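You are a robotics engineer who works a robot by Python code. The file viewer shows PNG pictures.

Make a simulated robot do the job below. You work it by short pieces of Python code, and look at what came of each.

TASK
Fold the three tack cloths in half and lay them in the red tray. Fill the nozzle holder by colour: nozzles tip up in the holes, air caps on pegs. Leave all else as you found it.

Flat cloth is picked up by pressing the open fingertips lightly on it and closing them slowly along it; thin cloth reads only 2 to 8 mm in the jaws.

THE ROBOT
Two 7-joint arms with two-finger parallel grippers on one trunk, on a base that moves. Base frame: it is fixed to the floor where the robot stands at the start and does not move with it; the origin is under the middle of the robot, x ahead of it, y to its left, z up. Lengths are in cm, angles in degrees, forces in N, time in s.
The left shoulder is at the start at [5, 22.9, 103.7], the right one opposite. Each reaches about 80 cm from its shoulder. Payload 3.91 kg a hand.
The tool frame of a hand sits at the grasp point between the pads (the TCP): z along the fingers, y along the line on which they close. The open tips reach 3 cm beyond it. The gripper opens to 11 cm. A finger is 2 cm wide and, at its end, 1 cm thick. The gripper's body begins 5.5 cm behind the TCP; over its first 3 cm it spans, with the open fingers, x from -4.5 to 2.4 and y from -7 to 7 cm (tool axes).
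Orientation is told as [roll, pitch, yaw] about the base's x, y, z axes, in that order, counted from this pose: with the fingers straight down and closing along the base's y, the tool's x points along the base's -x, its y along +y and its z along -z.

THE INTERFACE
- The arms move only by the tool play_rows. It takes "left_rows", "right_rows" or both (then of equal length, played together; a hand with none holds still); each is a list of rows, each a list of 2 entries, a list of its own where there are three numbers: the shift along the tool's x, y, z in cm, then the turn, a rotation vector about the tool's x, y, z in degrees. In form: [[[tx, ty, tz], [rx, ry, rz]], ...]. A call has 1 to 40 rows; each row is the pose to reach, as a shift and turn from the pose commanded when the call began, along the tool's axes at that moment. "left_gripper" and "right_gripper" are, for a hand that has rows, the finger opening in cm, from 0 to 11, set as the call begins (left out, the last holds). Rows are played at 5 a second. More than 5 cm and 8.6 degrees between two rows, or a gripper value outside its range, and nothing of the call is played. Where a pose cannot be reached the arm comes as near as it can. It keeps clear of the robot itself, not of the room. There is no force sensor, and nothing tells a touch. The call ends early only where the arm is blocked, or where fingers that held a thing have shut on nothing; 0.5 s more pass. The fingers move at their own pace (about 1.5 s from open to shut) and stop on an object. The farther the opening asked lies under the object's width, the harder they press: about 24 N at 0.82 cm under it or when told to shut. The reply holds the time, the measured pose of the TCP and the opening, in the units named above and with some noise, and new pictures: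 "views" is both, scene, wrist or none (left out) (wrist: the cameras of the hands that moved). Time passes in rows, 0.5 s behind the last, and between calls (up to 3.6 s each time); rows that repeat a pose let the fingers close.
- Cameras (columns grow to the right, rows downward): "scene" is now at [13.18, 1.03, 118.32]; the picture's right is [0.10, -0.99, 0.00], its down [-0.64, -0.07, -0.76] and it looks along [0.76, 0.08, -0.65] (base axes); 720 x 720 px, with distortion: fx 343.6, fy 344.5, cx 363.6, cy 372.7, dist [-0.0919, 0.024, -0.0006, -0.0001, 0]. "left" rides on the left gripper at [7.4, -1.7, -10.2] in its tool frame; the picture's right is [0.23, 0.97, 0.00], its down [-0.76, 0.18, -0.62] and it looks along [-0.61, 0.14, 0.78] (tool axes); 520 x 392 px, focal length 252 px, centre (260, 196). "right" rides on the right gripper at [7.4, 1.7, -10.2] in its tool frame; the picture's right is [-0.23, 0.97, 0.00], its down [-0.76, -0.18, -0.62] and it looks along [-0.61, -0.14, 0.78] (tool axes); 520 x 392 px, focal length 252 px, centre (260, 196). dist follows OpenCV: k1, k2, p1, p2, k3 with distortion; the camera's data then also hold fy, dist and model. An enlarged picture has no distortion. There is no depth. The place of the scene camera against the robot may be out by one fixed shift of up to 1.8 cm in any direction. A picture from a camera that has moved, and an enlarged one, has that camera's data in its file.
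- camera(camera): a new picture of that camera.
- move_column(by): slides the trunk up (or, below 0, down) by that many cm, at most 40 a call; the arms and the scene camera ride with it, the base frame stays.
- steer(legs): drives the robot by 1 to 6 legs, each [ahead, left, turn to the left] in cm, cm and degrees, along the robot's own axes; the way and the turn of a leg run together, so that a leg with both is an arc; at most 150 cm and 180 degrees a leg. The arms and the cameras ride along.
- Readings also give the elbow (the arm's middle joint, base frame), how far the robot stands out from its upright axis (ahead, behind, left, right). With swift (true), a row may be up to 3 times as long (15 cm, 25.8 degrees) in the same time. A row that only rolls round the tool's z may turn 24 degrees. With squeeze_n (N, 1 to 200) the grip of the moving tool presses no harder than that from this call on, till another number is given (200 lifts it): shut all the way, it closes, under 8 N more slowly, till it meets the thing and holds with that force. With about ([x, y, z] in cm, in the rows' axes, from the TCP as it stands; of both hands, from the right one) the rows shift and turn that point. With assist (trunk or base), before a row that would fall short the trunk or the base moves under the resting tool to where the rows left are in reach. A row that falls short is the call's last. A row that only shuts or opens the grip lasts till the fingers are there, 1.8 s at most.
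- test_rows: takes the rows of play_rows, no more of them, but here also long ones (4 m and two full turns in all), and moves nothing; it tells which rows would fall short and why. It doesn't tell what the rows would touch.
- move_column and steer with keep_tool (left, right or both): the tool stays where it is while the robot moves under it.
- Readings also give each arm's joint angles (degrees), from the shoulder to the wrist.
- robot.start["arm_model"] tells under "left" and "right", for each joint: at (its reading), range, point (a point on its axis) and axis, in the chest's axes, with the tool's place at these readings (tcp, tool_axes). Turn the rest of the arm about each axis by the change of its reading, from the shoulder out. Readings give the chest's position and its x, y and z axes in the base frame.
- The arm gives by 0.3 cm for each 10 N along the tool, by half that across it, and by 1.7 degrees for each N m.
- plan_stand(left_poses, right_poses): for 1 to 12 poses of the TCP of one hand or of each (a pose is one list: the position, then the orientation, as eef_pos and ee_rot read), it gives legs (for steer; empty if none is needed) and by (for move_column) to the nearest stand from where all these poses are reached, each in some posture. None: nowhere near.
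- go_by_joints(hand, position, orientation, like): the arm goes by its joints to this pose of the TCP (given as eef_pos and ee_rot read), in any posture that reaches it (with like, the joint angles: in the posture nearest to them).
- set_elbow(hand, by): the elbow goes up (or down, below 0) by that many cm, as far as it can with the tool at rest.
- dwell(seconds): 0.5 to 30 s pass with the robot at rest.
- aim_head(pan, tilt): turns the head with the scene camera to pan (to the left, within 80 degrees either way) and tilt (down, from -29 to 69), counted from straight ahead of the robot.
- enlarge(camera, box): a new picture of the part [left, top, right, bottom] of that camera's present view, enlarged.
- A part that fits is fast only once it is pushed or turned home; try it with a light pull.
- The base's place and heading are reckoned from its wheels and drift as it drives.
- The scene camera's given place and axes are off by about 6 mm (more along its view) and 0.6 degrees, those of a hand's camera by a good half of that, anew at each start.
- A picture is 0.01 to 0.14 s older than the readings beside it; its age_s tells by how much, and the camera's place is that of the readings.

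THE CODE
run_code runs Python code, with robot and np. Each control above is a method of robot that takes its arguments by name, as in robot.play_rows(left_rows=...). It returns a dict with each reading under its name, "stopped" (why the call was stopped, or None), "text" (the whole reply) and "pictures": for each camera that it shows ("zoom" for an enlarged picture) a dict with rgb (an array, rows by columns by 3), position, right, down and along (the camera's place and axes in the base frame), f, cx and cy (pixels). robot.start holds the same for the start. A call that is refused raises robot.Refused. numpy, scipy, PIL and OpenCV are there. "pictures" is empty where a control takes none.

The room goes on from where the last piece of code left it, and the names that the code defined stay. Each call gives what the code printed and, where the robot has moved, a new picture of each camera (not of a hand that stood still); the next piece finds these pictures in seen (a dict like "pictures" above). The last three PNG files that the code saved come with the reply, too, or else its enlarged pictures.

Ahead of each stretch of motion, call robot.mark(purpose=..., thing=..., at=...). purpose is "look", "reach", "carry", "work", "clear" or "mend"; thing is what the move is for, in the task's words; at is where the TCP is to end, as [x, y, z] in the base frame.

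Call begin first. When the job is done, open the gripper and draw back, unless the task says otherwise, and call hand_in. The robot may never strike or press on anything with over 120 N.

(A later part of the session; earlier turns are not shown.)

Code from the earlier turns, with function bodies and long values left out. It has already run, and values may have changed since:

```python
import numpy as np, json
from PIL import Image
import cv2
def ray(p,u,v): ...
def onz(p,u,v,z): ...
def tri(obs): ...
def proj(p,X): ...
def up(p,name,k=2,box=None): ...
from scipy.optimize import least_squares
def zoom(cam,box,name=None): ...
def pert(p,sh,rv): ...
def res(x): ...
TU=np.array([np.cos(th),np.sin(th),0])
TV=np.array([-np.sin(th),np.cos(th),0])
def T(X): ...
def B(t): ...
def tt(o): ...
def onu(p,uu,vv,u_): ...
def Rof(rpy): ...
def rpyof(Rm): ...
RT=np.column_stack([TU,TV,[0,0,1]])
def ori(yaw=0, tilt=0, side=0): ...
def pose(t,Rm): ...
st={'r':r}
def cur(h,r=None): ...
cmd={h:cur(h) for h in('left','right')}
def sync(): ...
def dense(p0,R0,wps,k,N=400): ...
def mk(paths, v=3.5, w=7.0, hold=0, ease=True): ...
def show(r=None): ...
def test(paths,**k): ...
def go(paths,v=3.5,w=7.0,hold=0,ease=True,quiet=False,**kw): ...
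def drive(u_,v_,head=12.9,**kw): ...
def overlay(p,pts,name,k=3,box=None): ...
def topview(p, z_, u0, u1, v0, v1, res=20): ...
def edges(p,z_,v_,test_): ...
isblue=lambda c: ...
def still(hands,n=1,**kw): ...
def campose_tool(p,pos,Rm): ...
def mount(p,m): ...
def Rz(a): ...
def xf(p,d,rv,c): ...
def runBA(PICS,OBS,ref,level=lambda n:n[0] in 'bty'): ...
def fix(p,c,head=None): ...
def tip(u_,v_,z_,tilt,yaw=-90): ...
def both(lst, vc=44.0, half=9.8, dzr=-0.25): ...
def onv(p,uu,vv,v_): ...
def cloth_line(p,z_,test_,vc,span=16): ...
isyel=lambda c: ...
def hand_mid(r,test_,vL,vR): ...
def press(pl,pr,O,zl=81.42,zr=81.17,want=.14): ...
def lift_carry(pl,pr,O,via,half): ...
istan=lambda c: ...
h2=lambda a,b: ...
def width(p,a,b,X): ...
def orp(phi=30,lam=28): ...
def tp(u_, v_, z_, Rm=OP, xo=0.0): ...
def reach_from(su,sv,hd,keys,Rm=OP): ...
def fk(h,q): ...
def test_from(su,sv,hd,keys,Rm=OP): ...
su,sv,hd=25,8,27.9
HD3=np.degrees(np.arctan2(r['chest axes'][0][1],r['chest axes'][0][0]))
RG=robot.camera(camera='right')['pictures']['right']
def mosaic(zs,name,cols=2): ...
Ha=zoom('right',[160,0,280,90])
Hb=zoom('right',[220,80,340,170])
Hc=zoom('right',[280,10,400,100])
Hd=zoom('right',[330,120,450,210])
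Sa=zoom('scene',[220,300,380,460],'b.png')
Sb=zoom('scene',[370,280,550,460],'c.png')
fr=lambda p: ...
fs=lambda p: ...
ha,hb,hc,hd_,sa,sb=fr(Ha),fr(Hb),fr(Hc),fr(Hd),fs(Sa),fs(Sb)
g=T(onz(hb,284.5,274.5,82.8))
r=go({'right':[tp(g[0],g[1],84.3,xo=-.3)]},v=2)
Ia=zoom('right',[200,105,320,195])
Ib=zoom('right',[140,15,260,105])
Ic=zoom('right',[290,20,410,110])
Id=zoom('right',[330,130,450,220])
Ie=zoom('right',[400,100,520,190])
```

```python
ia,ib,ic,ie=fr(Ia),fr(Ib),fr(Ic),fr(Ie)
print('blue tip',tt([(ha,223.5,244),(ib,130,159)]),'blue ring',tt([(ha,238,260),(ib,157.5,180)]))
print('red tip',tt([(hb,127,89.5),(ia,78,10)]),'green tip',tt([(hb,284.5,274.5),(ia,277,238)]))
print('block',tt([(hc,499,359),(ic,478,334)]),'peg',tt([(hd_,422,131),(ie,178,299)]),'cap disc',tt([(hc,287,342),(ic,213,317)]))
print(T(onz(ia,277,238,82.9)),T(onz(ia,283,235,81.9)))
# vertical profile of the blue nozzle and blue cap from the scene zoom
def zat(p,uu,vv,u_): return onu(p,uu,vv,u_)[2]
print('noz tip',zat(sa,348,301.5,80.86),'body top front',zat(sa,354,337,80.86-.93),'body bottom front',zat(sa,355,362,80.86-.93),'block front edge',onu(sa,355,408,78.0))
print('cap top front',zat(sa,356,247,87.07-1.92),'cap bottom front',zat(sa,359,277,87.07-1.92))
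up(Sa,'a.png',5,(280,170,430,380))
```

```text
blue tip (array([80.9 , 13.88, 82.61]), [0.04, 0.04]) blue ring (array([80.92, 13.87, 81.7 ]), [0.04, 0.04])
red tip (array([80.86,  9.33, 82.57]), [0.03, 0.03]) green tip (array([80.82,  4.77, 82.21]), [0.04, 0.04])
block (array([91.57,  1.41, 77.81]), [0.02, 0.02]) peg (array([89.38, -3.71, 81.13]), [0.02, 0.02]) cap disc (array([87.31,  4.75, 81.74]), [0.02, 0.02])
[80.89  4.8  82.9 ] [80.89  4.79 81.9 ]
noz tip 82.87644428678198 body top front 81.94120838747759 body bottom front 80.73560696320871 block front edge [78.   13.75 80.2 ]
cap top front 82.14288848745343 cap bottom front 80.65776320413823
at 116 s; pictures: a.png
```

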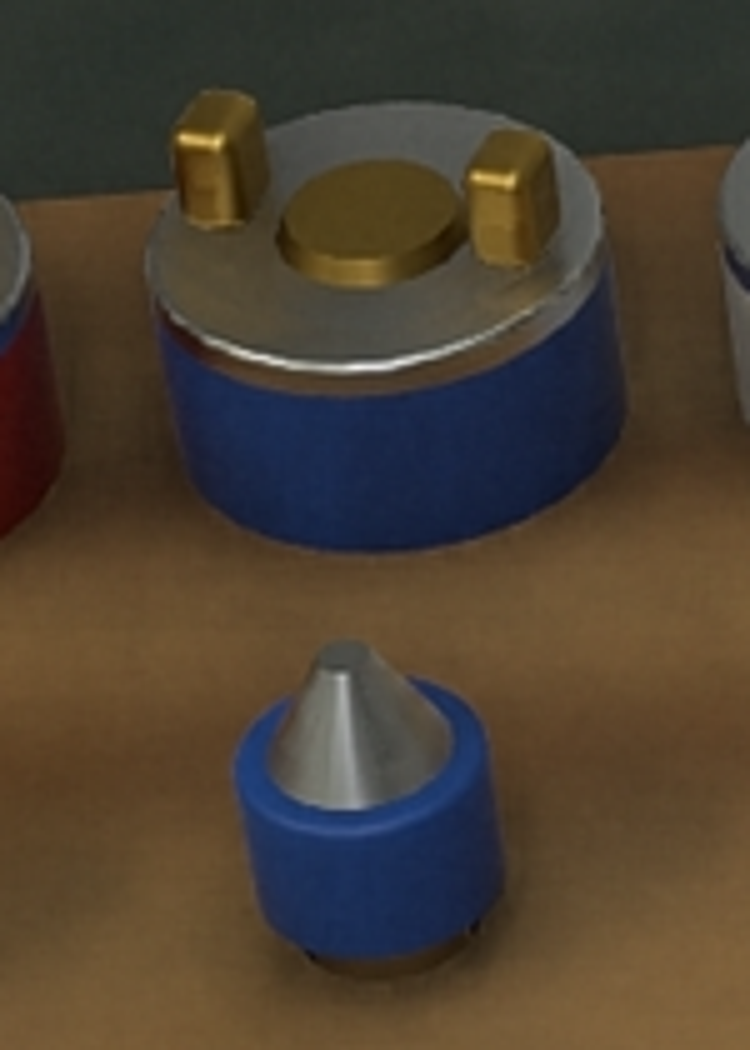

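```python
def in_tool(p,uu,vv,zt_=3.0):
    o_,d=ray(p,uu,vv);pos,Rm=cur('right');o_=Rm.T@(o_-pos);d=Rm.T@d;return o_+d*(zt_-o_[2])/d[2]
print([in_tool(ia,*a) for a in[(123,193),(163,325),(399,135)]])
NZ={'green':np.array([80.87,4.78])}
r=go({'right':[tp(*NZ['green'],81.05,xo=-.5)]},v=1.3)
Ja=zoom('right',[200,115,320,205]);Js=zoom('scene',[310,320,410,420],'b.png');mosaic([Ja],'a.png',1)
```

```text
[array([ 1.01, -1.74,  3.  ]), array([-1.19, -1.83,  3.  ]), array([0.97, 1.99, 3.  ])]
t 117.6 stopped: None
left T [ 48.29  40.95 103.94] err [0. 0. 0.] rot [0.1, -0.2, -61.5] rerr [-0.  0.  0.] open 3.99 j [140.5, 63.1, -106.3, 122.7, 124.6, -102.3, -29.2] elb [ 26.58  60.48 115.39]
right T [80.39  3.92 83.95] err [ 0.01 -0.02  0.02] rot [0.0, 28.1, -107.1] rerr [ 0.09 -0.05  0.  ] open 3.56 j [98.1, 52.2, -105.7, 102.1, -89.5, 51.9, 5.0] elb [ 61.16 -29.5  105.91]
at 118 s; pictures: scene, right, b.png, a.png
```

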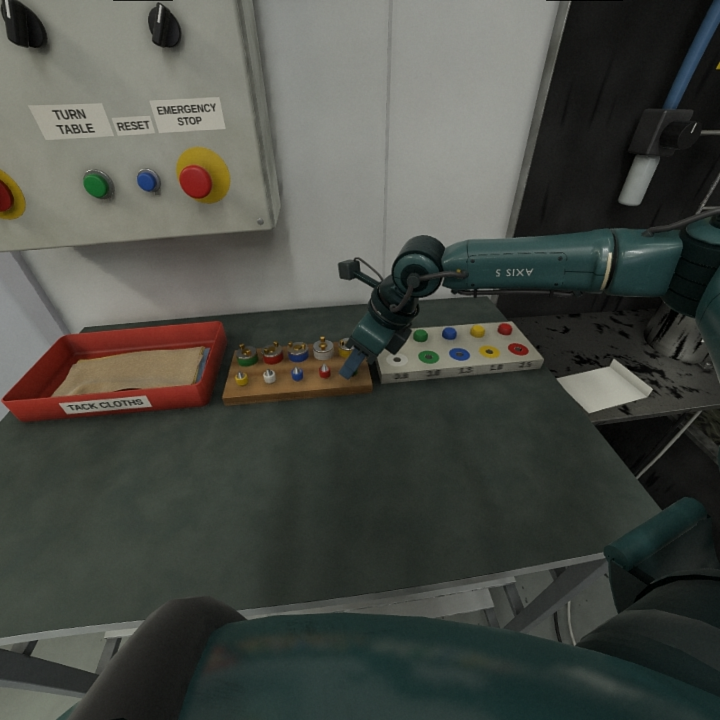

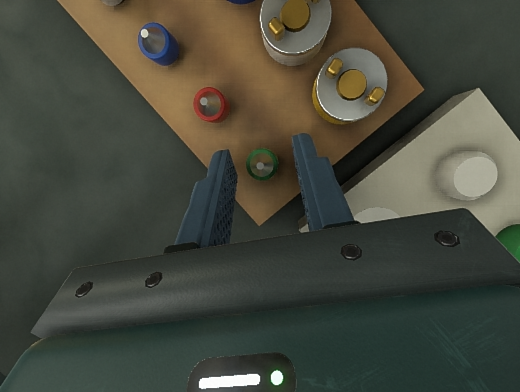

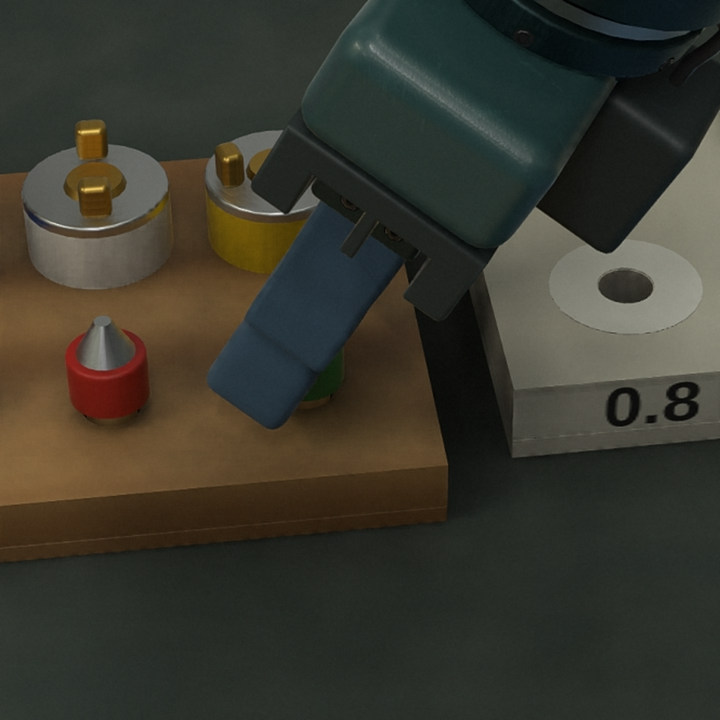

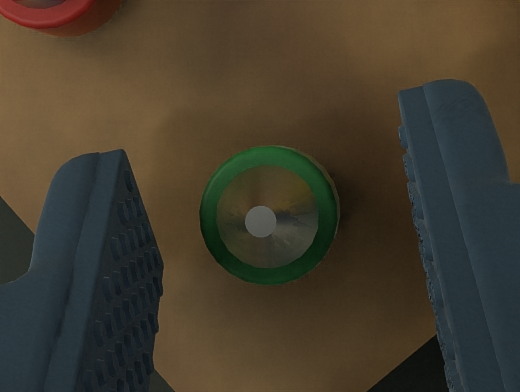

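```python
ja=fr(Ja);pos,Rm=cur('right')
print('ring in tool',Rm.T@(onz(ja,268,214,81.9)-pos),'tip',Rm.T@(onz(ja,260,221,82.85)-pos),T(onz(ja,268,214,81.9)),T(onz(ja,260,221,82.85)))
js=fs(Js);print('finger corners seen by scene',[proj(js,pos+Rm@np.array(a)) for a in[(-1,-2.78,3),(1,-2.78,3)]],'red tip',proj(js,B([80.86,9.25,82.88])))
r=still(['right'],1,right_gripper=0,squeeze_n=15)
Jb=zoom('right',[200,115,320,205]);mosaic([Jb],'a.png',1)
```

```text
ring in tool [-0.01  0.01  2.32] tip [ 0.42 -0.    1.47] [80.95  4.85 81.9 ] [80.92  4.85 82.85]
finger corners seen by scene [array([264.22, 451.18]), array([191.49, 400.26])] red tip [ 97.51 321.83]
t 118.9 stopped: None
left T [ 48.29  40.95 103.94] err [0. 0. 0.] rot [0.1, -0.2, -61.5] rerr [-0.  0.  0.] open 3.99 j [140.5, 63.1, -106.3, 122.7, 124.6, -102.3, -29.2] elb [ 26.58  60.48 115.39]
right T [80.4   3.93 83.96] err [ 0.01 -0.01  0.03] rot [0.0, 28.1, -107.1] rerr [ 0.09 -0.05  0.  ] open 1.78 j [98.1, 52.2, -105.7, 102.1, -89.5, 51.9, 5.1] elb [ 61.16 -29.5  105.91]
at 119 s; pictures: scene, right, a.png
```

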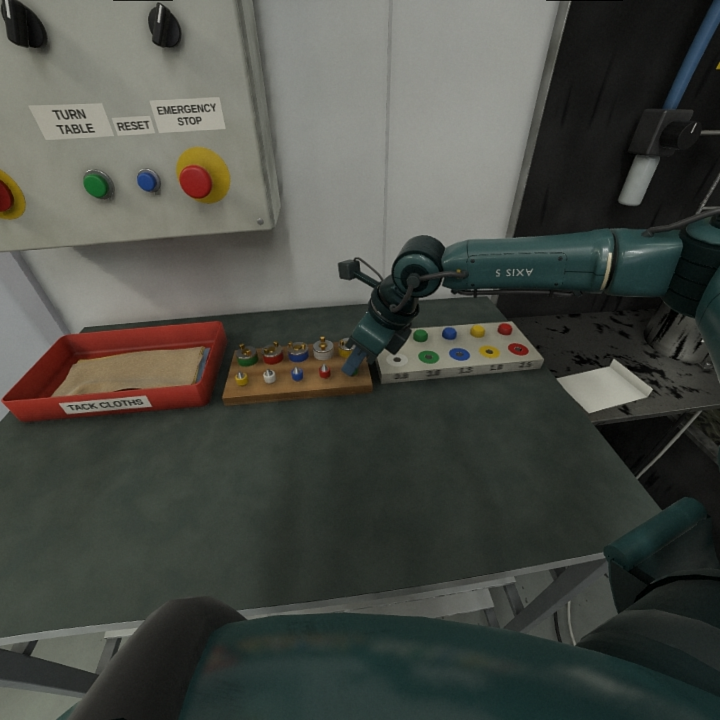

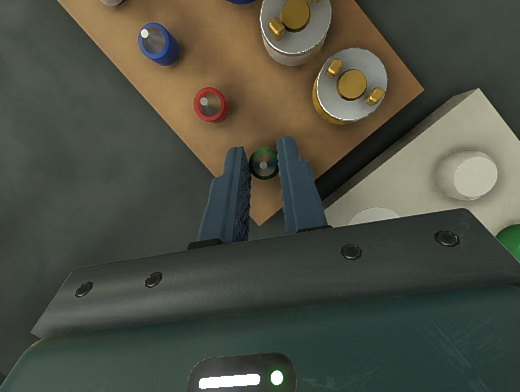

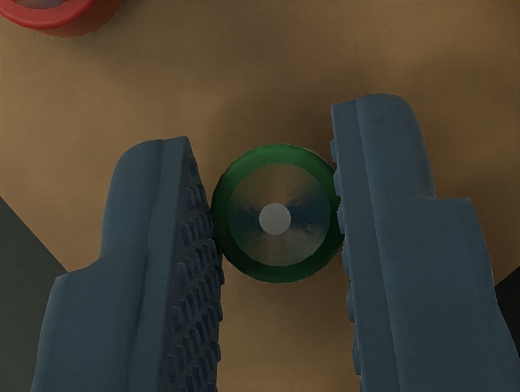

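```python
HO={n:T(onz(sb,*a,80.8))[:2] for n,a in dict(white=(104.5,319.5),green=(227.5,309),blue=(349,299),yellow=(467,288.5),red=(584.5,278.5)).items()}
PG_={n:T(onz(sb,*a,82.23))[:2] for n,a in dict(white=(79,222),green=(195,212),blue=(310,204),yellow=(421,195),red=(531,186)).items()}
print(HO,PG_)
def g_(xy,z_,xo=-.5): return tp(xy[0],xy[1],z_,xo=xo)
hg=HO['green']+[-.1,0]
robot.mark(purpose='carry',thing='green nozzle',at=[float(a) for a in g_(hg,81.3)[0]])
r=go({'right':[g_(NZ['green'],83.3),g_(NZ['green']+[.2,-1.2],85.3),g_(hg+[0,1.5],85.4),g_(hg,84.2)]},v=2.2)
Ka=zoom('right',[200,115,320,205]);Ks=zoom('scene',[385,305,475,395],'b.png');up(Ka,'a.png')
```

```text
{'white': array([83.15, -3.55]), 'green': array([83.15, -9.28]), 'blue': array([ 83.12, -15.02]), 'yellow': array([ 83.15, -20.73]), 'red': array([ 83.15, -26.5 ])} {'white': array([88.97, -3.43]), 'green': array([89.05, -9.15]), 'blue': array([ 88.97, -14.88]), 'yellow': array([ 89.  , -20.53]), 'red': array([ 89.04, -26.23])}
t 121.8 stopped: None
left T [ 48.29  40.95 103.94] err [0. 0. 0.] rot [0.1, -0.2, -61.5] rerr [-0.  0.  0.] open 3.99 j [140.6, 63.0, -106.2, 122.6, 124.7, -102.4, -29.2] elb [ 26.53  60.4  115.29]
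right T [ 82.56 -10.14  87.14] err [-0.   -0.02  0.06] rot [0.2, 27.9, -106.9] rerr [-0.17 -0.1   0.11] open 1.78 j [100.5, 70.1, -102.3, 98.1, -77.7, 60.5, -20.1] elb [ 54.71 -36.65 105.29]
at 122 s; pictures: scene, right, b.png, a.png
```

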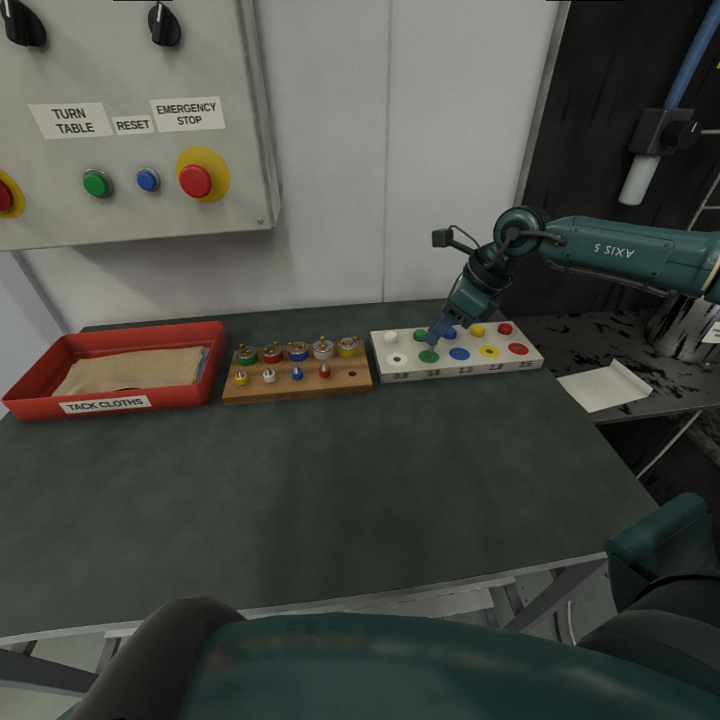

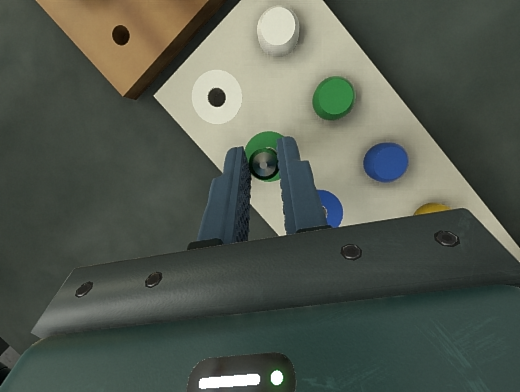

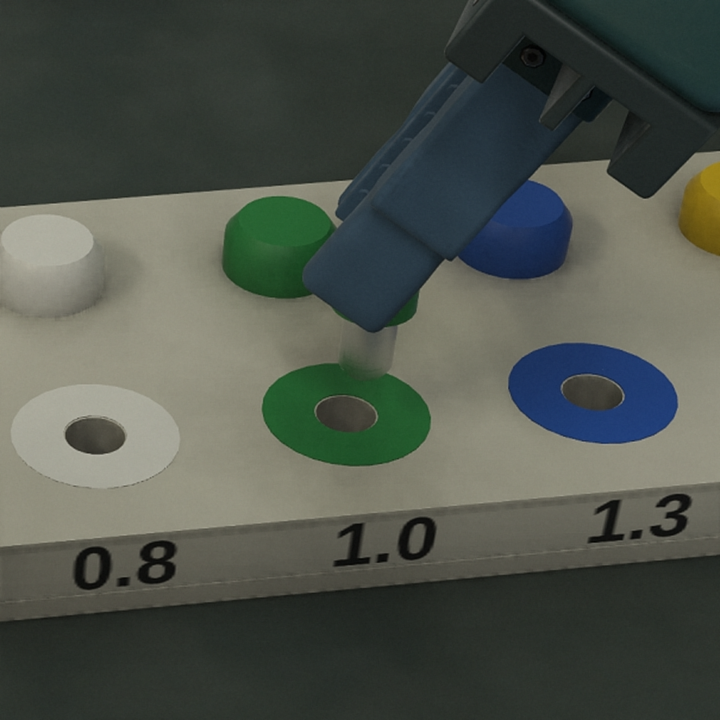

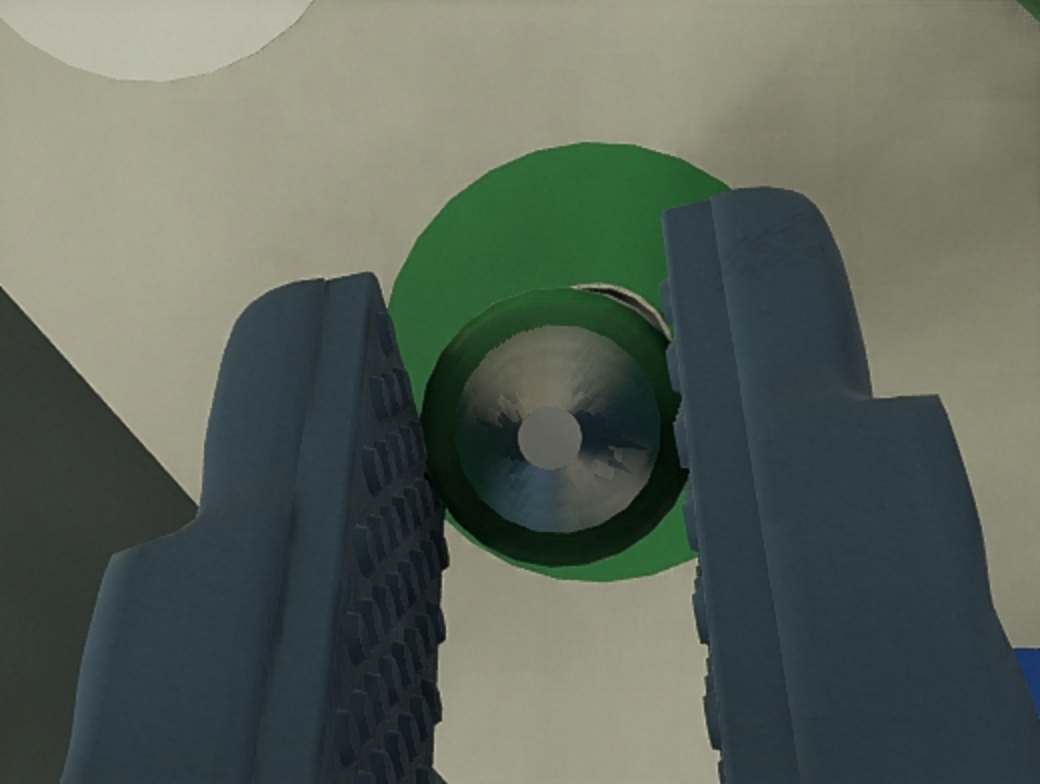

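```python
from scipy.ndimage import map_coordinates,gaussian_filter
def projN(p,X):
    X=X-p['position'];d=X@p['along'];return np.stack([p['f']*(X@p['right'])/d+p['cx'],p['f']*(X@p['down'])/d+p['cy']],-1)
def fitc(p,c0,z_,r0,dr=.3,thr=.015,n=180,fixr=False,draw=None,minq=.25):
    # circle of about r0 on the level plane z_, near c0 (table axes); returns centre, radius, inlier share
    im=gaussian_filter(p['rgb'].astype(float),(.8,.8,0));a=np.arange(n)*2*np.pi/n;c=np.array(c0[:2],float);rr=r0
    rng=np.random.default_rng(0)
    for it,w in enumerate((dr,min(dr,.07))):
        rs=np.arange(-w,w,.004)+rr
        uv=c+rs[None,:,None]*np.stack([np.cos(a),np.sin(a)],-1)[:,None,:]
        px=projN(p,uv[...,:1]*TU+uv[...,1:]*TV+np.array([0,0,z_]))-.5
        col=np.stack([map_coordinates(im[...,k],[px[...,1],px[...,0]],order=1,cval=np.nan) for k in range(3)],-1)
        g=np.nan_to_num(np.linalg.norm(np.gradient(gaussian_filter(col,(0,2,0)),axis=1),axis=-1))
        pk=(g[:,1:-1]>=g[:,:-2])&(g[:,1:-1]>g[:,2:])&(g[:,1:-1]>.25)&(g[:,1:-1]>.3*g.max(1,keepdims=True))
        ii,jj=np.nonzero(pk);E=uv[ii,jj+1];best=(0,None,None)
        if len(E)<10: return c,rr,0
        for _ in range(1500):
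            q=E[rng.choice(len(E),3,replace=False)];A=2*(q[1:]-q[0]);
            if abs(np.linalg.det(A))<.2*r0*r0: continue
            cc=np.linalg.solve(A,(q[1:]**2).sum(1)-(q[0]**2).sum());r_=np.linalg.norm(q[0]-cc)
            if abs(r_-r0)>max(.06*r0,.035): continue
            m=abs(np.linalg.norm(E-cc,axis=1)-r_)<thr;k=len(set(ii[m]))
            if k>best[0]: best=(k,m,np.r_[cc,r_])
        if best[1] is None: return c,rr,0
        Ei=E[best[1]]
        o=least_squares(lambda x:np.r_[np.linalg.norm(Ei-x[:2],axis=1)-x[2],(x[2]-r0)*(30 if fixr else .3)],best[2]);c,rr=o.x[:2],o.x[2]
    if draw is not None:
        for e in projN(p,Ei[:,:1]*TU+Ei[:,1:]*TV+np.array([0,0,z_])): cv2.circle(draw,(int(e[0]*2),int(e[1]*2)),1,(255,0,255),-1)
    return c,round(rr,3),round(best[0]/n,2)
def big(z): return np.array(Image.fromarray(z['rgb']).resize((z['rgb'].shape[1]*2,z['rgb'].shape[0]*2),Image.BICUBIC))
np.set_printoptions(precision=3)
ka=fr(Ka);D=big(Ka);lift=cur('right')[0][2]-83.96
ring=fitc(ka,onz(ka,298,181,80.75)@RT,80.75,1.8,draw=D)
tipc=fitc(ka,onz(ka,275,219,82.8+lift)@RT,82.8+lift,.2,dr=.1,thr=.008,draw=D)
cone=fitc(ka,onz(ka,279,214,81.88+lift)@RT,81.88+lift,.69,dr=.12,thr=.01,draw=D)
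body=fitc(ka,onz(ka,279,214,81.8+lift)@RT,81.8+lift,.92,dr=.12,thr=.01,draw=D)
print(ring,tipc,cone,body,lift);Image.fromarray(D).save('a.png')
ks=fs(Ks);print('stem bottom by scene',onu(ks,366,362,cone[0][0]),'hole by scene',T(onz(ks,346,414,80.75)),onu(ks,346,414,ring[0][0]))
up(Ks,'b.png',5,(290,280,450,450))
```

```text
(array([83.352, -9.118]), np.float64(1.855), 0.65) (array([83.238, -9.295]), np.float64(0.197), 0.97) (array([83.208, -9.296]), np.float64(0.685), 0.99) (array([83.204, -9.293]), np.float64(0.923), 0.73) 3.180000000000007
stem bottom by scene [83.208 -9.6   82.145] hole by scene [83.176 -9.305 80.75 ] [83.352 -9.371 80.609]
at 122 s; pictures: a.png, b.png
```

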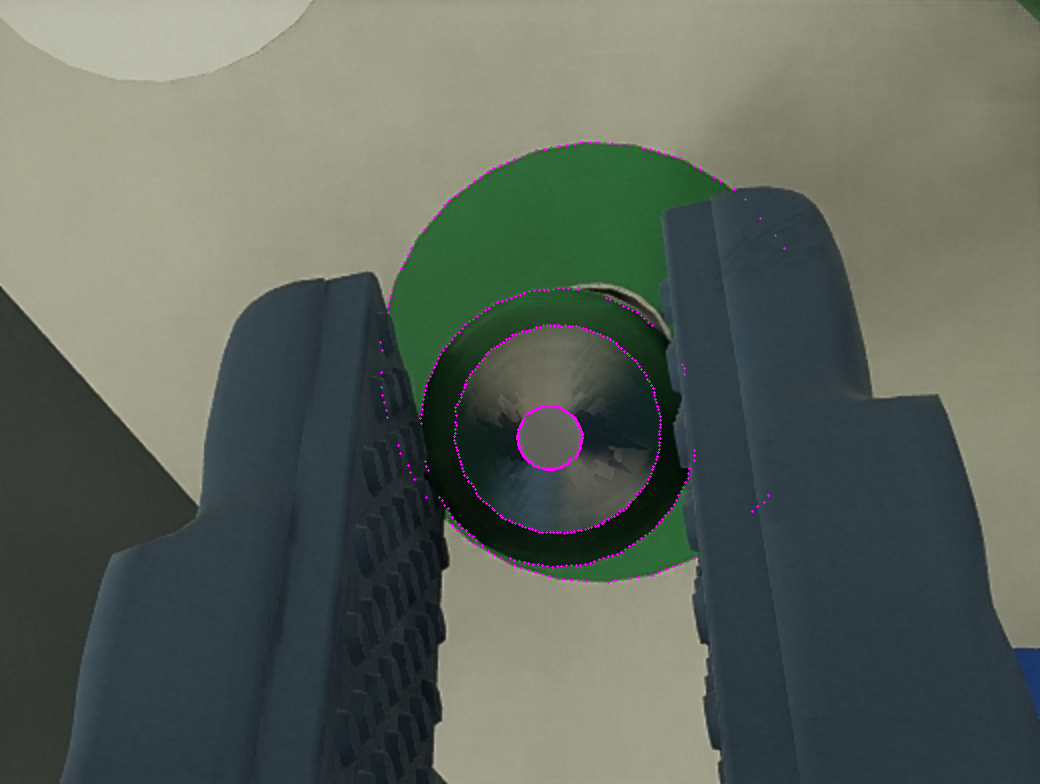

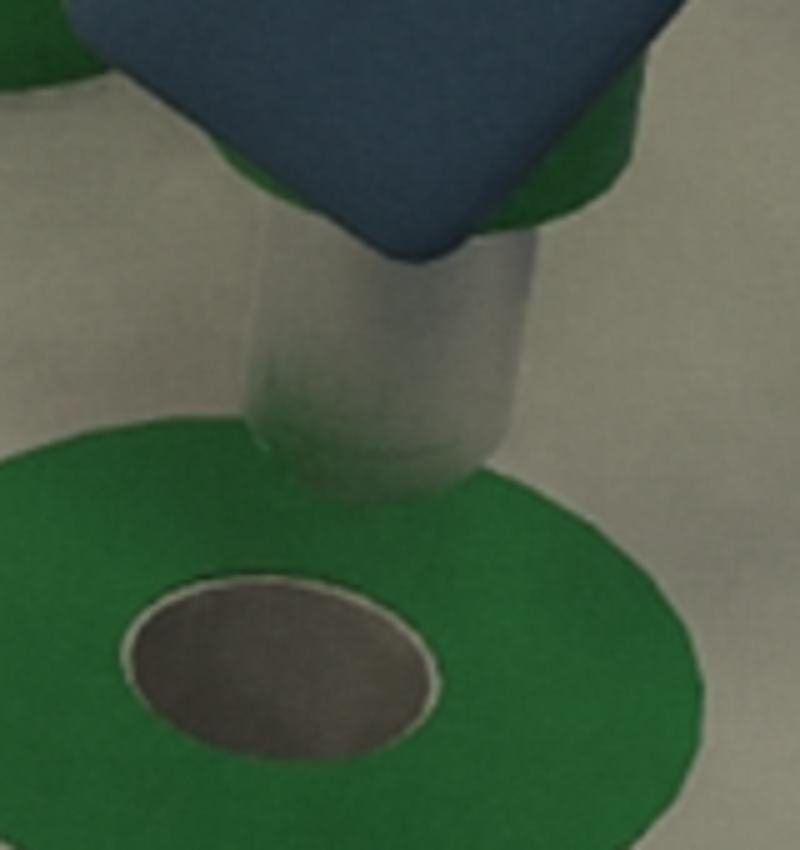

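```python
def noz(p,uv,dz=0,draw=None):
    cone=fitc(p,onz(p,*uv,81.88+dz)@RT,81.88+dz,.685,dr=.15,thr=.01,draw=draw)
    tipc=fitc(p,cone[0],82.8+dz,.197,dr=.1,thr=.008,draw=draw)
    return cone,tipc
for nm,p,uv in(('g Hb',hb,(284.5,274.5)),('g Ia',ia,(283,235)),('g Ja',ja,(268,214)),('r Hb',hb,(135,99)),('b Ha',ha,(238,260)),('b Ib',ib,(157.5,180)),('w Ha',ha,(77,72)),('held Jb',fr(Jb),(279,213))):
    a,b=noz(p,uv);print(nm,a,b[1:],'tip-cone',b[0]-a[0])
a=proj(ks,B([83.2,-9.6,84]));b=proj(ks,B([83.2,-9.6,82.2]));print('vertical slope',(b[0]-a[0])/(b[1]-a[1]))
```

```text
g Hb (array([80.811,  4.723]), np.float64(0.687), 0.88) (np.float64(0.199), 1.0) tip-cone [0.002 0.008]
g Ia (array([80.874,  4.784]), np.float64(0.686), 1.0) (np.float64(0.196), 1.0) tip-cone [0.005 0.007]
g Ja (array([80.91 ,  4.826]), np.float64(0.684), 0.98) (np.float64(0.197), 1.0) tip-cone [0.007 0.007]
r Hb (array([80.84 ,  9.252]), np.float64(0.685), 1.0) (np.float64(0.198), 1.0) tip-cone [0.001 0.001]
b Ha (array([80.866, 13.764]), np.float64(0.683), 1.0) (np.float64(0.197), 1.0) tip-cone [ 0.001 -0.006]
b Ib (array([80.938, 13.808]), np.float64(0.681), 0.94) (np.float64(0.197), 1.0) tip-cone [ 0.005 -0.013]
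w Ha (array([80.893, 18.264]), np.float64(0.681), 0.89) (np.float64(0.197), 0.93) tip-cone [ 0.001 -0.017]
held Jb (array([81.038,  4.745]), np.float64(0.685), 0.99) (np.float64(0.198), 1.0) tip-cone [ 0.031 -0.003]
vertical slope -0.15213028563863537
at 122 s; pictures: none, as the robot has not moved
```

```python
AX=np.array([np.cos(np.radians(30)),-np.sin(np.radians(30))])
def corr(p,c,z_): return np.array(c[:2])+np.array([.0125,.0135])*(p['position'][2]-z_-14.6)-.11*AX
def held_noz(z0,name='a.png',hole=None):
    Z_=zoom('right',[200,110,320,200]);p=fr(Z_);D=big(Z_);lift=cur('right')[0][2]-z0
    pos,Rm=cur('right');uv=proj(p,pos+Rm@np.array([0,.11,2.32]))
    cone,tipc=noz(p,uv,lift,D);tilt=(tipc[0]-cone[0]-[.006,.007])/.92
    stem=corr(p,cone[0],81.88+lift)-2.6*tilt
    ring=fitc(p,hole,80.75,1.855,dr=.4,draw=D,fixr=True);H=corr(p,ring[0],80.75)
    print('cone',cone,'tip',tipc[1:],'tilt deg',np.degrees(tilt),'ring',ring,'hole',H,'move',H-stem)
    Image.fromarray(D).save(name);return H-stem,H
xy=hg+np.array([.265,.21])
r=go({'right':[g_(xy,83.25)]},v=.6,ease=False)
d,H=held_noz(83.96,hole=[83.37,-9.1]);Ks=zoom('scene',[400,320,460,380],'b.png')
```

```text
t 123.2 stopped: None
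left T [ 48.291  40.953 103.94 ] err [0. 0. 0.] rot [0.1, -0.2, -61.5] rerr [-0.  0.  0.] open 3.99 j [140.6, 63.0, -106.2, 122.6, 124.7, -102.4, -29.2] elb [ 26.534  60.401 115.29 ]
right T [82.808 -9.907 86.19 ] err [-0.019 -0.004  0.056] rot [0.2, 28.0, -106.9] rerr [-0.088 -0.153  0.106] open 1.78 j [99.3, 69.4, -102.6, 97.4, -78.0, 59.2, -20.4] elb [ 54.961 -36.399 105.1  ]
cone (array([83.495, -9.087]), np.float64(0.685), 0.99) tip (np.float64(0.198), 0.96) tilt deg [ 1.48  -0.442] ring (array([83.372, -9.105]), np.float64(1.855), 0.63) hole [83.318 -9.006] move [-0.013  0.007]
at 123 s; pictures: scene, right, a.png, b.png
```

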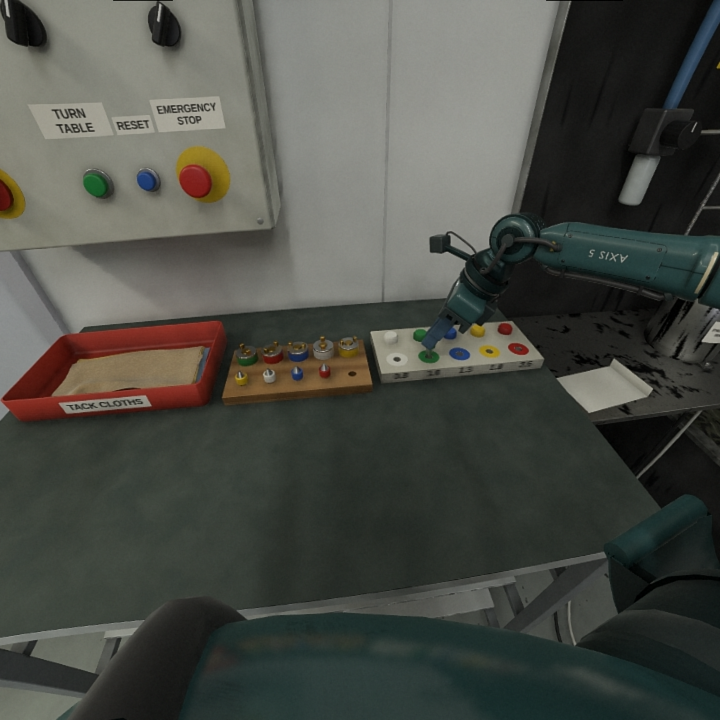

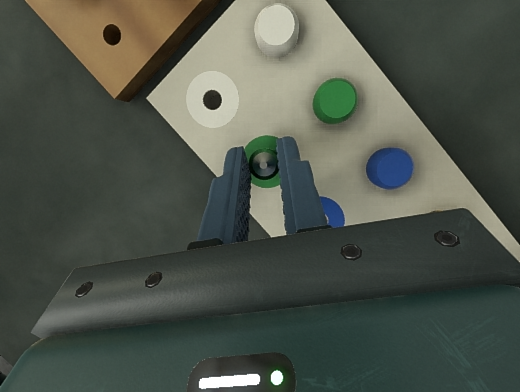

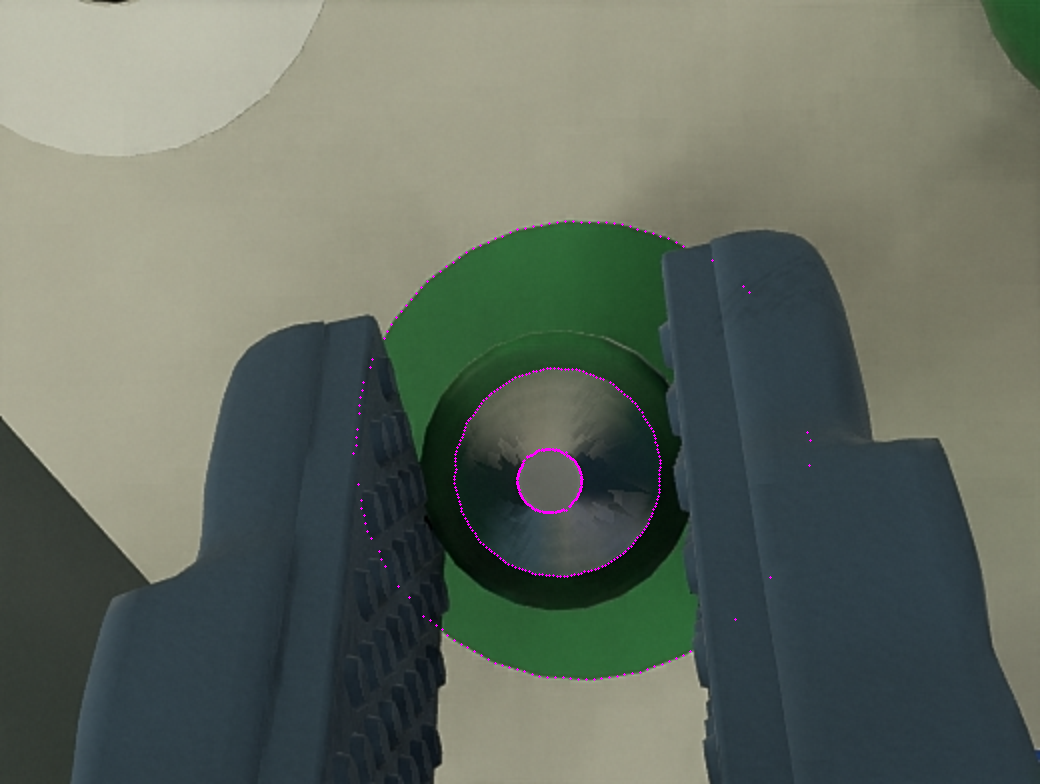

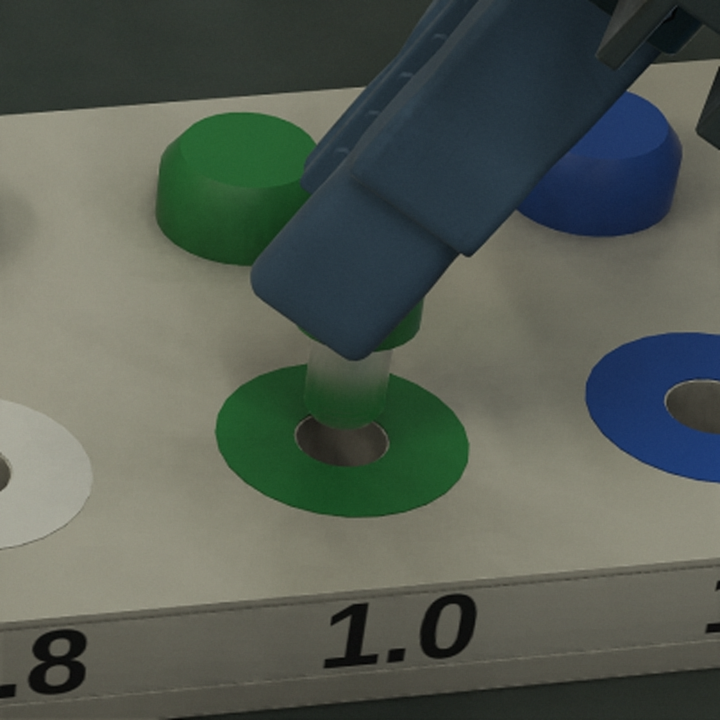

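```python
xy=xy+d
r=go({'right':[g_(xy,81.15)]},v=.7)
d,H=held_noz(83.96,hole=[83.4,-9.07]);Ks=zoom('scene',[400,320,460,380],'b.png')
```

```text
time_s: 124.7
left_eef_pos: [37.89, 50.7, 103.93]
left_ee_rot: [0.1, -0.2, -61.5]
left_opening: 3.99
left_joint angles: [140.4, 63.2, -106.4, 122.9, 124.5, -102.2, -29.2]
left_elbow: [12.39, 64.9, 115.4]
right_eef_pos: [83.01, 8.74, 85.4]
right_ee_rot: [0.0, 28.4, -107.1]
right_opening: 0.0
right_joint angles: [98.6, 69.5, -103.7, 97.2, -77.8, 57.3, -21.1]
right_elbow: [61.69, -23.32, 105.1]
right joints allow a turn about the tool's z of: [190.0, -150.0]
trunk travel left (down, up): [-25.7, 24.6]
robot x, y, heading: [22.16, 13.94, 27.9]
stands out: [56.0, 30.0, 56.0, 58.0]
chest position: [22.09, 13.74, 103.67]
chest axes: [[0.883, 0.4694, 0.0006], [-0.4694, 0.883, -0.0002], [-0.0006, -0.0001, 1.0]]
head pan, tilt: [-22.0, 40.1]
stopped in row 4 (right hand): the held thing left the tool; the commanded pose is now the measured one
t 124.7 stopped: stopped in row 4 (right hand): the held thing left the tool; the commanded pose is now the measured one
left T [ 48.252  40.961 103.93 ] err [-0.039  0.009 -0.01 ] rot [0.1, -0.2, -61.5] rerr [-0.  0.  0.] open 3.99 j [140.4, 63.2, -106.4, 122.9, 124.5, -102.2, -29.2] elb [ 26.566  60.496 115.4  ]
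right T [ 82.866 -10.013  85.4  ] err [ 0.051 -0.117  1.366] rot [0.0, 28.4, -107.1] rerr [ 0.346 -0.2   -0.   ] open 0.0 j [98.6, 69.5, -103.7, 97.2, -77.8, 57.3, -21.1] elb [ 54.927 -36.504 105.1  ]
cone (array([83.614, -9.156]), np.float64(0.716), 0.3) tip (np.float64(0.178), 0.36) tilt deg [-4.876  0.419] ring (array([83.372, -9.122]), np.float64(1.855), 0.69) hole [83.308 -9.033] move [-0.431  0.088]
at 125 s; pictures: scene, right, a.png, b.png
```

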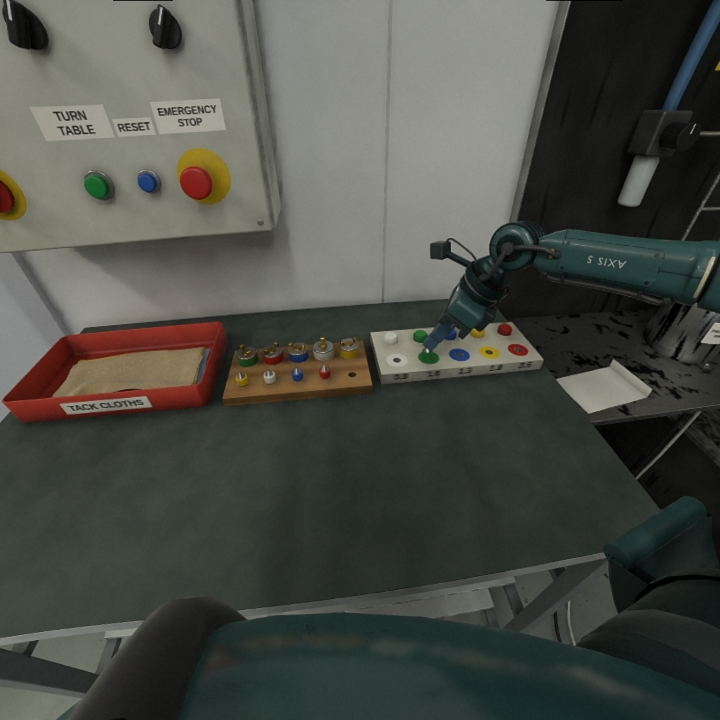

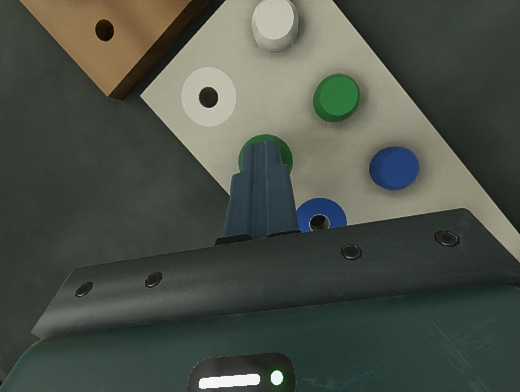

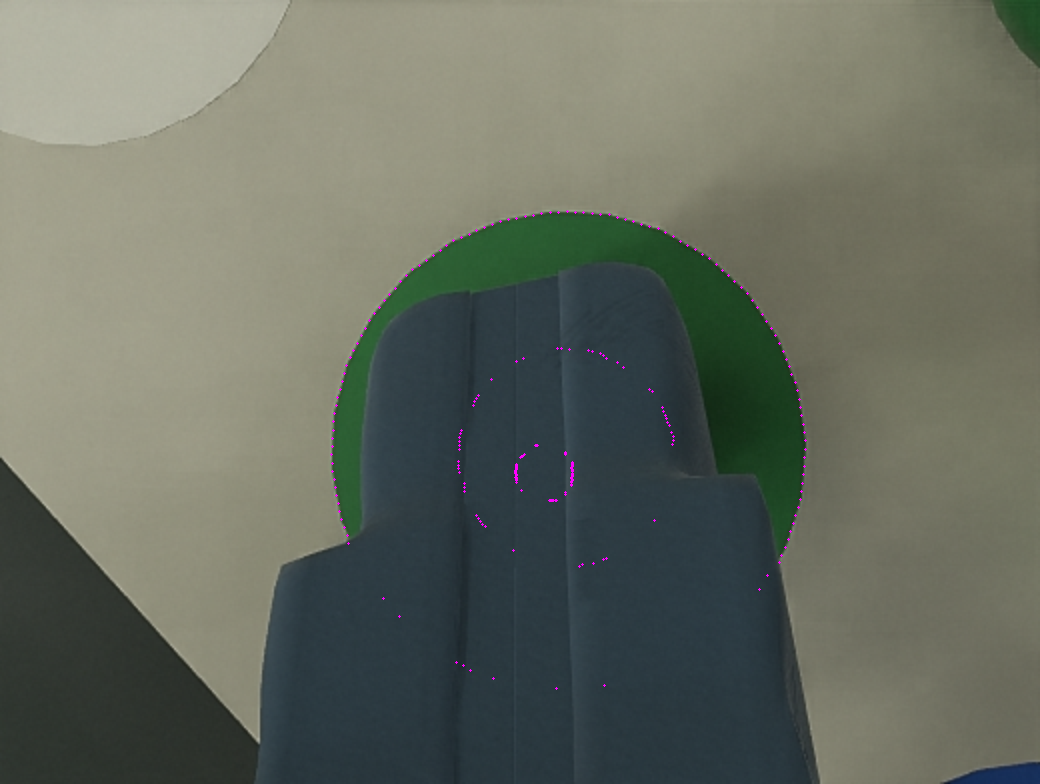

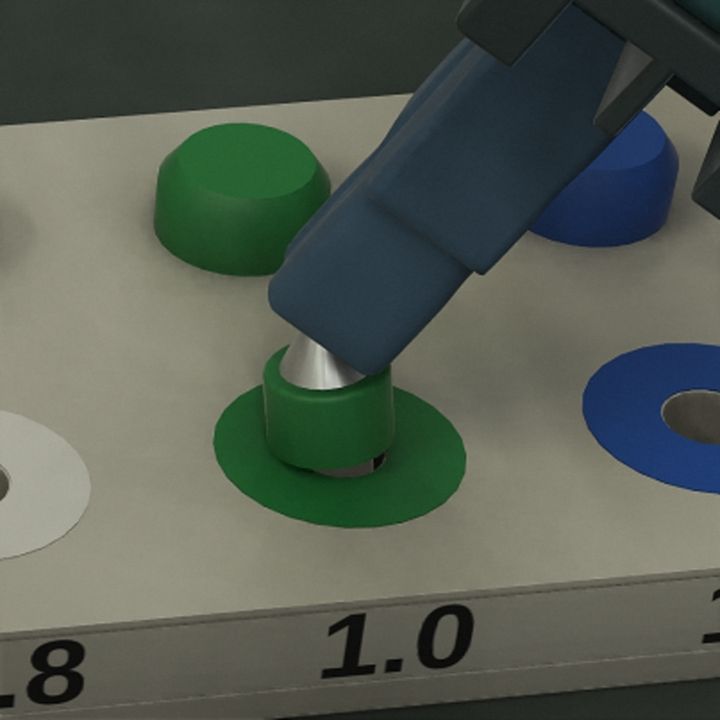

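```python
cmd['right']=cur('right')
robot.mark(purpose='mend',thing='green nozzle',at=[float(a) for a in g_(xy,84.3)[0]])
r=go({'right':[g_(xy,84.3)]},v=.7,right_gripper=3.6,squeeze_n=200)
La=zoom('right',[200,110,320,200]);up(La,'a.png');Ks=zoom('scene',[400,320,460,380],'b.png')
```

```text
t 125.9 stopped: None
left T [ 48.291  40.953 103.95 ] err [0.   0.   0.01] rot [0.1, -0.2, -61.5] rerr [-0.  0.  0.] open 3.99 j [140.4, 63.1, -106.3, 122.9, 124.5, -102.2, -29.2] elb [ 26.566  60.496 115.4  ]
right T [82.825 -9.788 86.8  ] err [ 0.011  0.108 -0.384] rot [0.2, 27.9, -107.0] rerr [-0.175 -0.103  0.006] open 3.6 j [100.0, 69.2, -102.7, 97.5, -77.9, 59.7, -19.9] elb [ 55.041 -36.407 105.5  ]
at 126 s; pictures: scene, right, a.png, b.png
```

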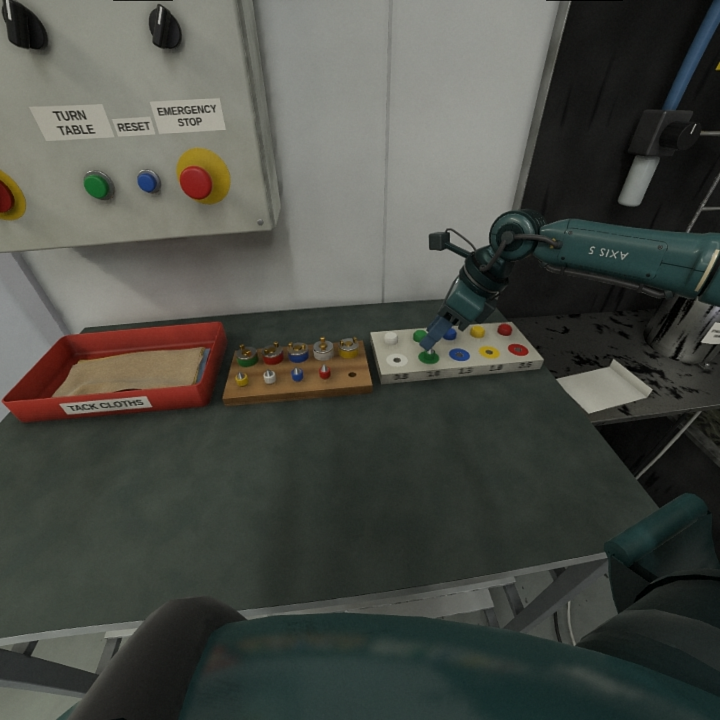

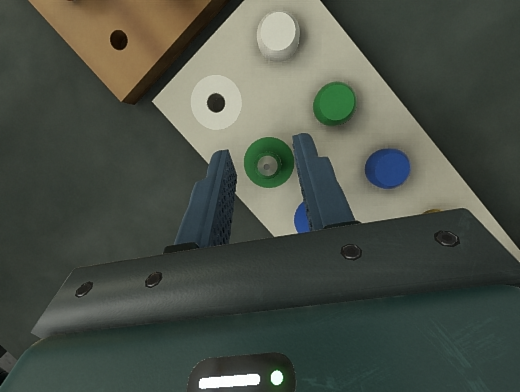

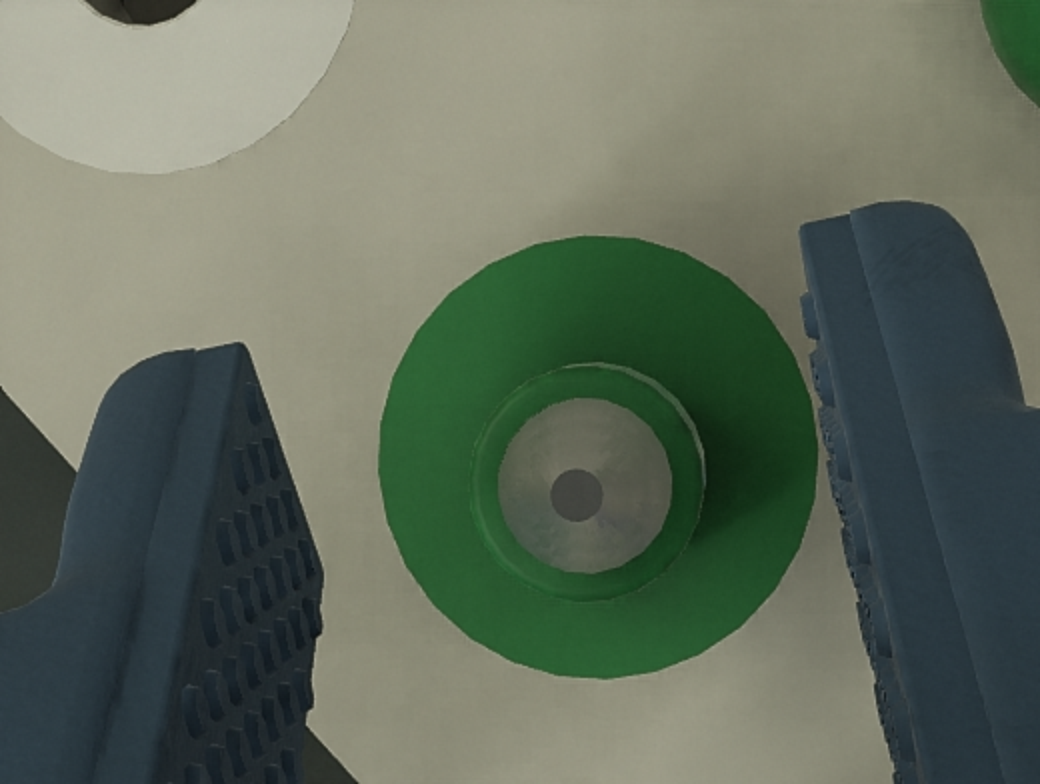

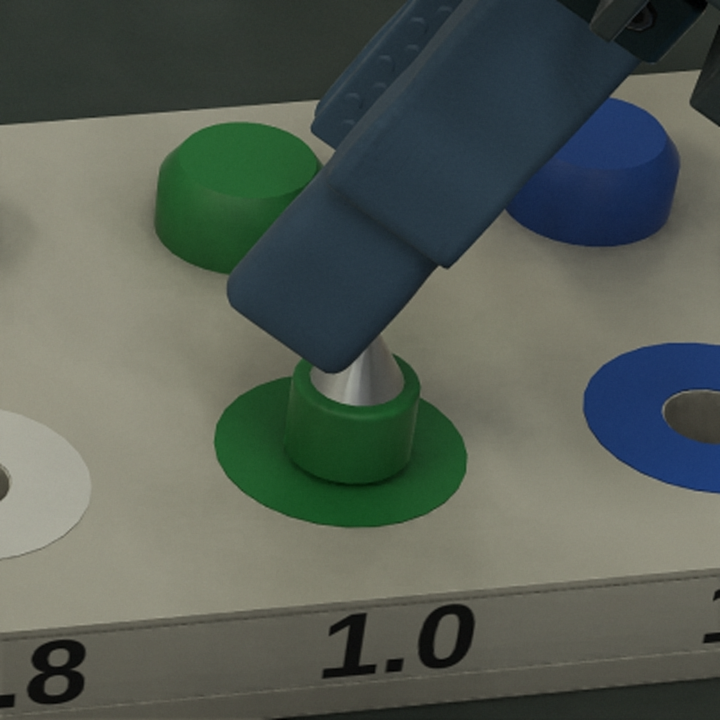

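```python
sync()
NZ.update(red=np.array([80.84,9.41]),blue=np.array([80.88,13.91]),white=np.array([80.89,18.42]),yellow=np.array([80.92,22.93]))
XO=-.4;ZG=80.6
def g_(xy,z_,xo=None): return tp(xy[0],xy[1],z_,xo=XO if xo is None else xo)
def here():
    pos,Rm=cmd['right'];return T(pos+Rm@np.array([XO,0,3.]))
def see_noz(xy):
    p0=fr(robot.camera(camera='right')['pictures']['right']);u,v=proj(p0,B([*xy,81.9]))
    Z_=zoom('right',[u-48,v-36,u+48,v+36]);p=fr(Z_);D=big(Z_)
    cone,tipc=noz(p,proj(p,B([*(np.array(xy)+.11*AX),81.88])),0,D);c=corr(p,cone[0],81.88);print('nozzle',c,cone[1:],tipc[1:],'tilt',np.degrees((tipc[0]-cone[0]-[.006,.007])/.92))
    return c,cone[2],D
def reach_noz(n,op=3.6):
    robot.mark(purpose='reach',thing=n+' nozzle',at=[float(a) for a in g_(NZ[n],ZG)[0]])
    h=here();d=NZ[n]-h[:2];e=d/np.linalg.norm(d)
    wps=[g_(h[:2],84.0)] if h[2]<83.5 else []
    wps+=[g_(h[:2]+2.5*e,85.6),g_(NZ[n]-2.5*e,85.6),g_(NZ[n],84.0)]
    go({'right':wps},v=3.5,right_gripper=op,quiet=True)
    c,q,D=see_noz(NZ[n]);assert q>.7 and np.linalg.norm(c-NZ[n])<.5
    NZ[n]=c;go({'right':[g_(c,ZG)]},v=1.3)
reach_noz('red')
Js=zoom('scene',[295,340,355,400],'b.png');c,q,D=see_noz(NZ['red']);Image.fromarray(D).save('a.png')
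```

```text
nozzle [80.822  9.454] (np.float64(0.686), 1.0) (np.float64(0.198), 1.0) tilt [-0.026  0.068]
t 129.4 stopped: None
left T [ 48.291  40.953 103.94 ] err [ 0.    0.   -0.01] rot [0.1, -0.2, -61.5] rerr [-0.  0.  0.] open 3.99 j [140.3, 63.2, -106.4, 123.0, 124.4, -102.1, -29.2] elb [ 26.578  60.503 115.51 ]
right T [80.205  8.56  83.43 ] err [-0.089  0.02  -0.007] rot [0.3, 27.7, -107.0] rerr [-0.392 -0.08  -0.04 ] open 3.6 j [96.5, 44.3, -105.1, 99.2, -92.6, 51.7, 11.4] elb [ 63.338 -25.802 105.9  ]
nozzle [80.798  9.44 ] (np.float64(0.684), 1.0) (np.float64(0.197), 1.0) tilt [0.067 0.042]
at 129 s; pictures: scene, right, b.png, a.png
```

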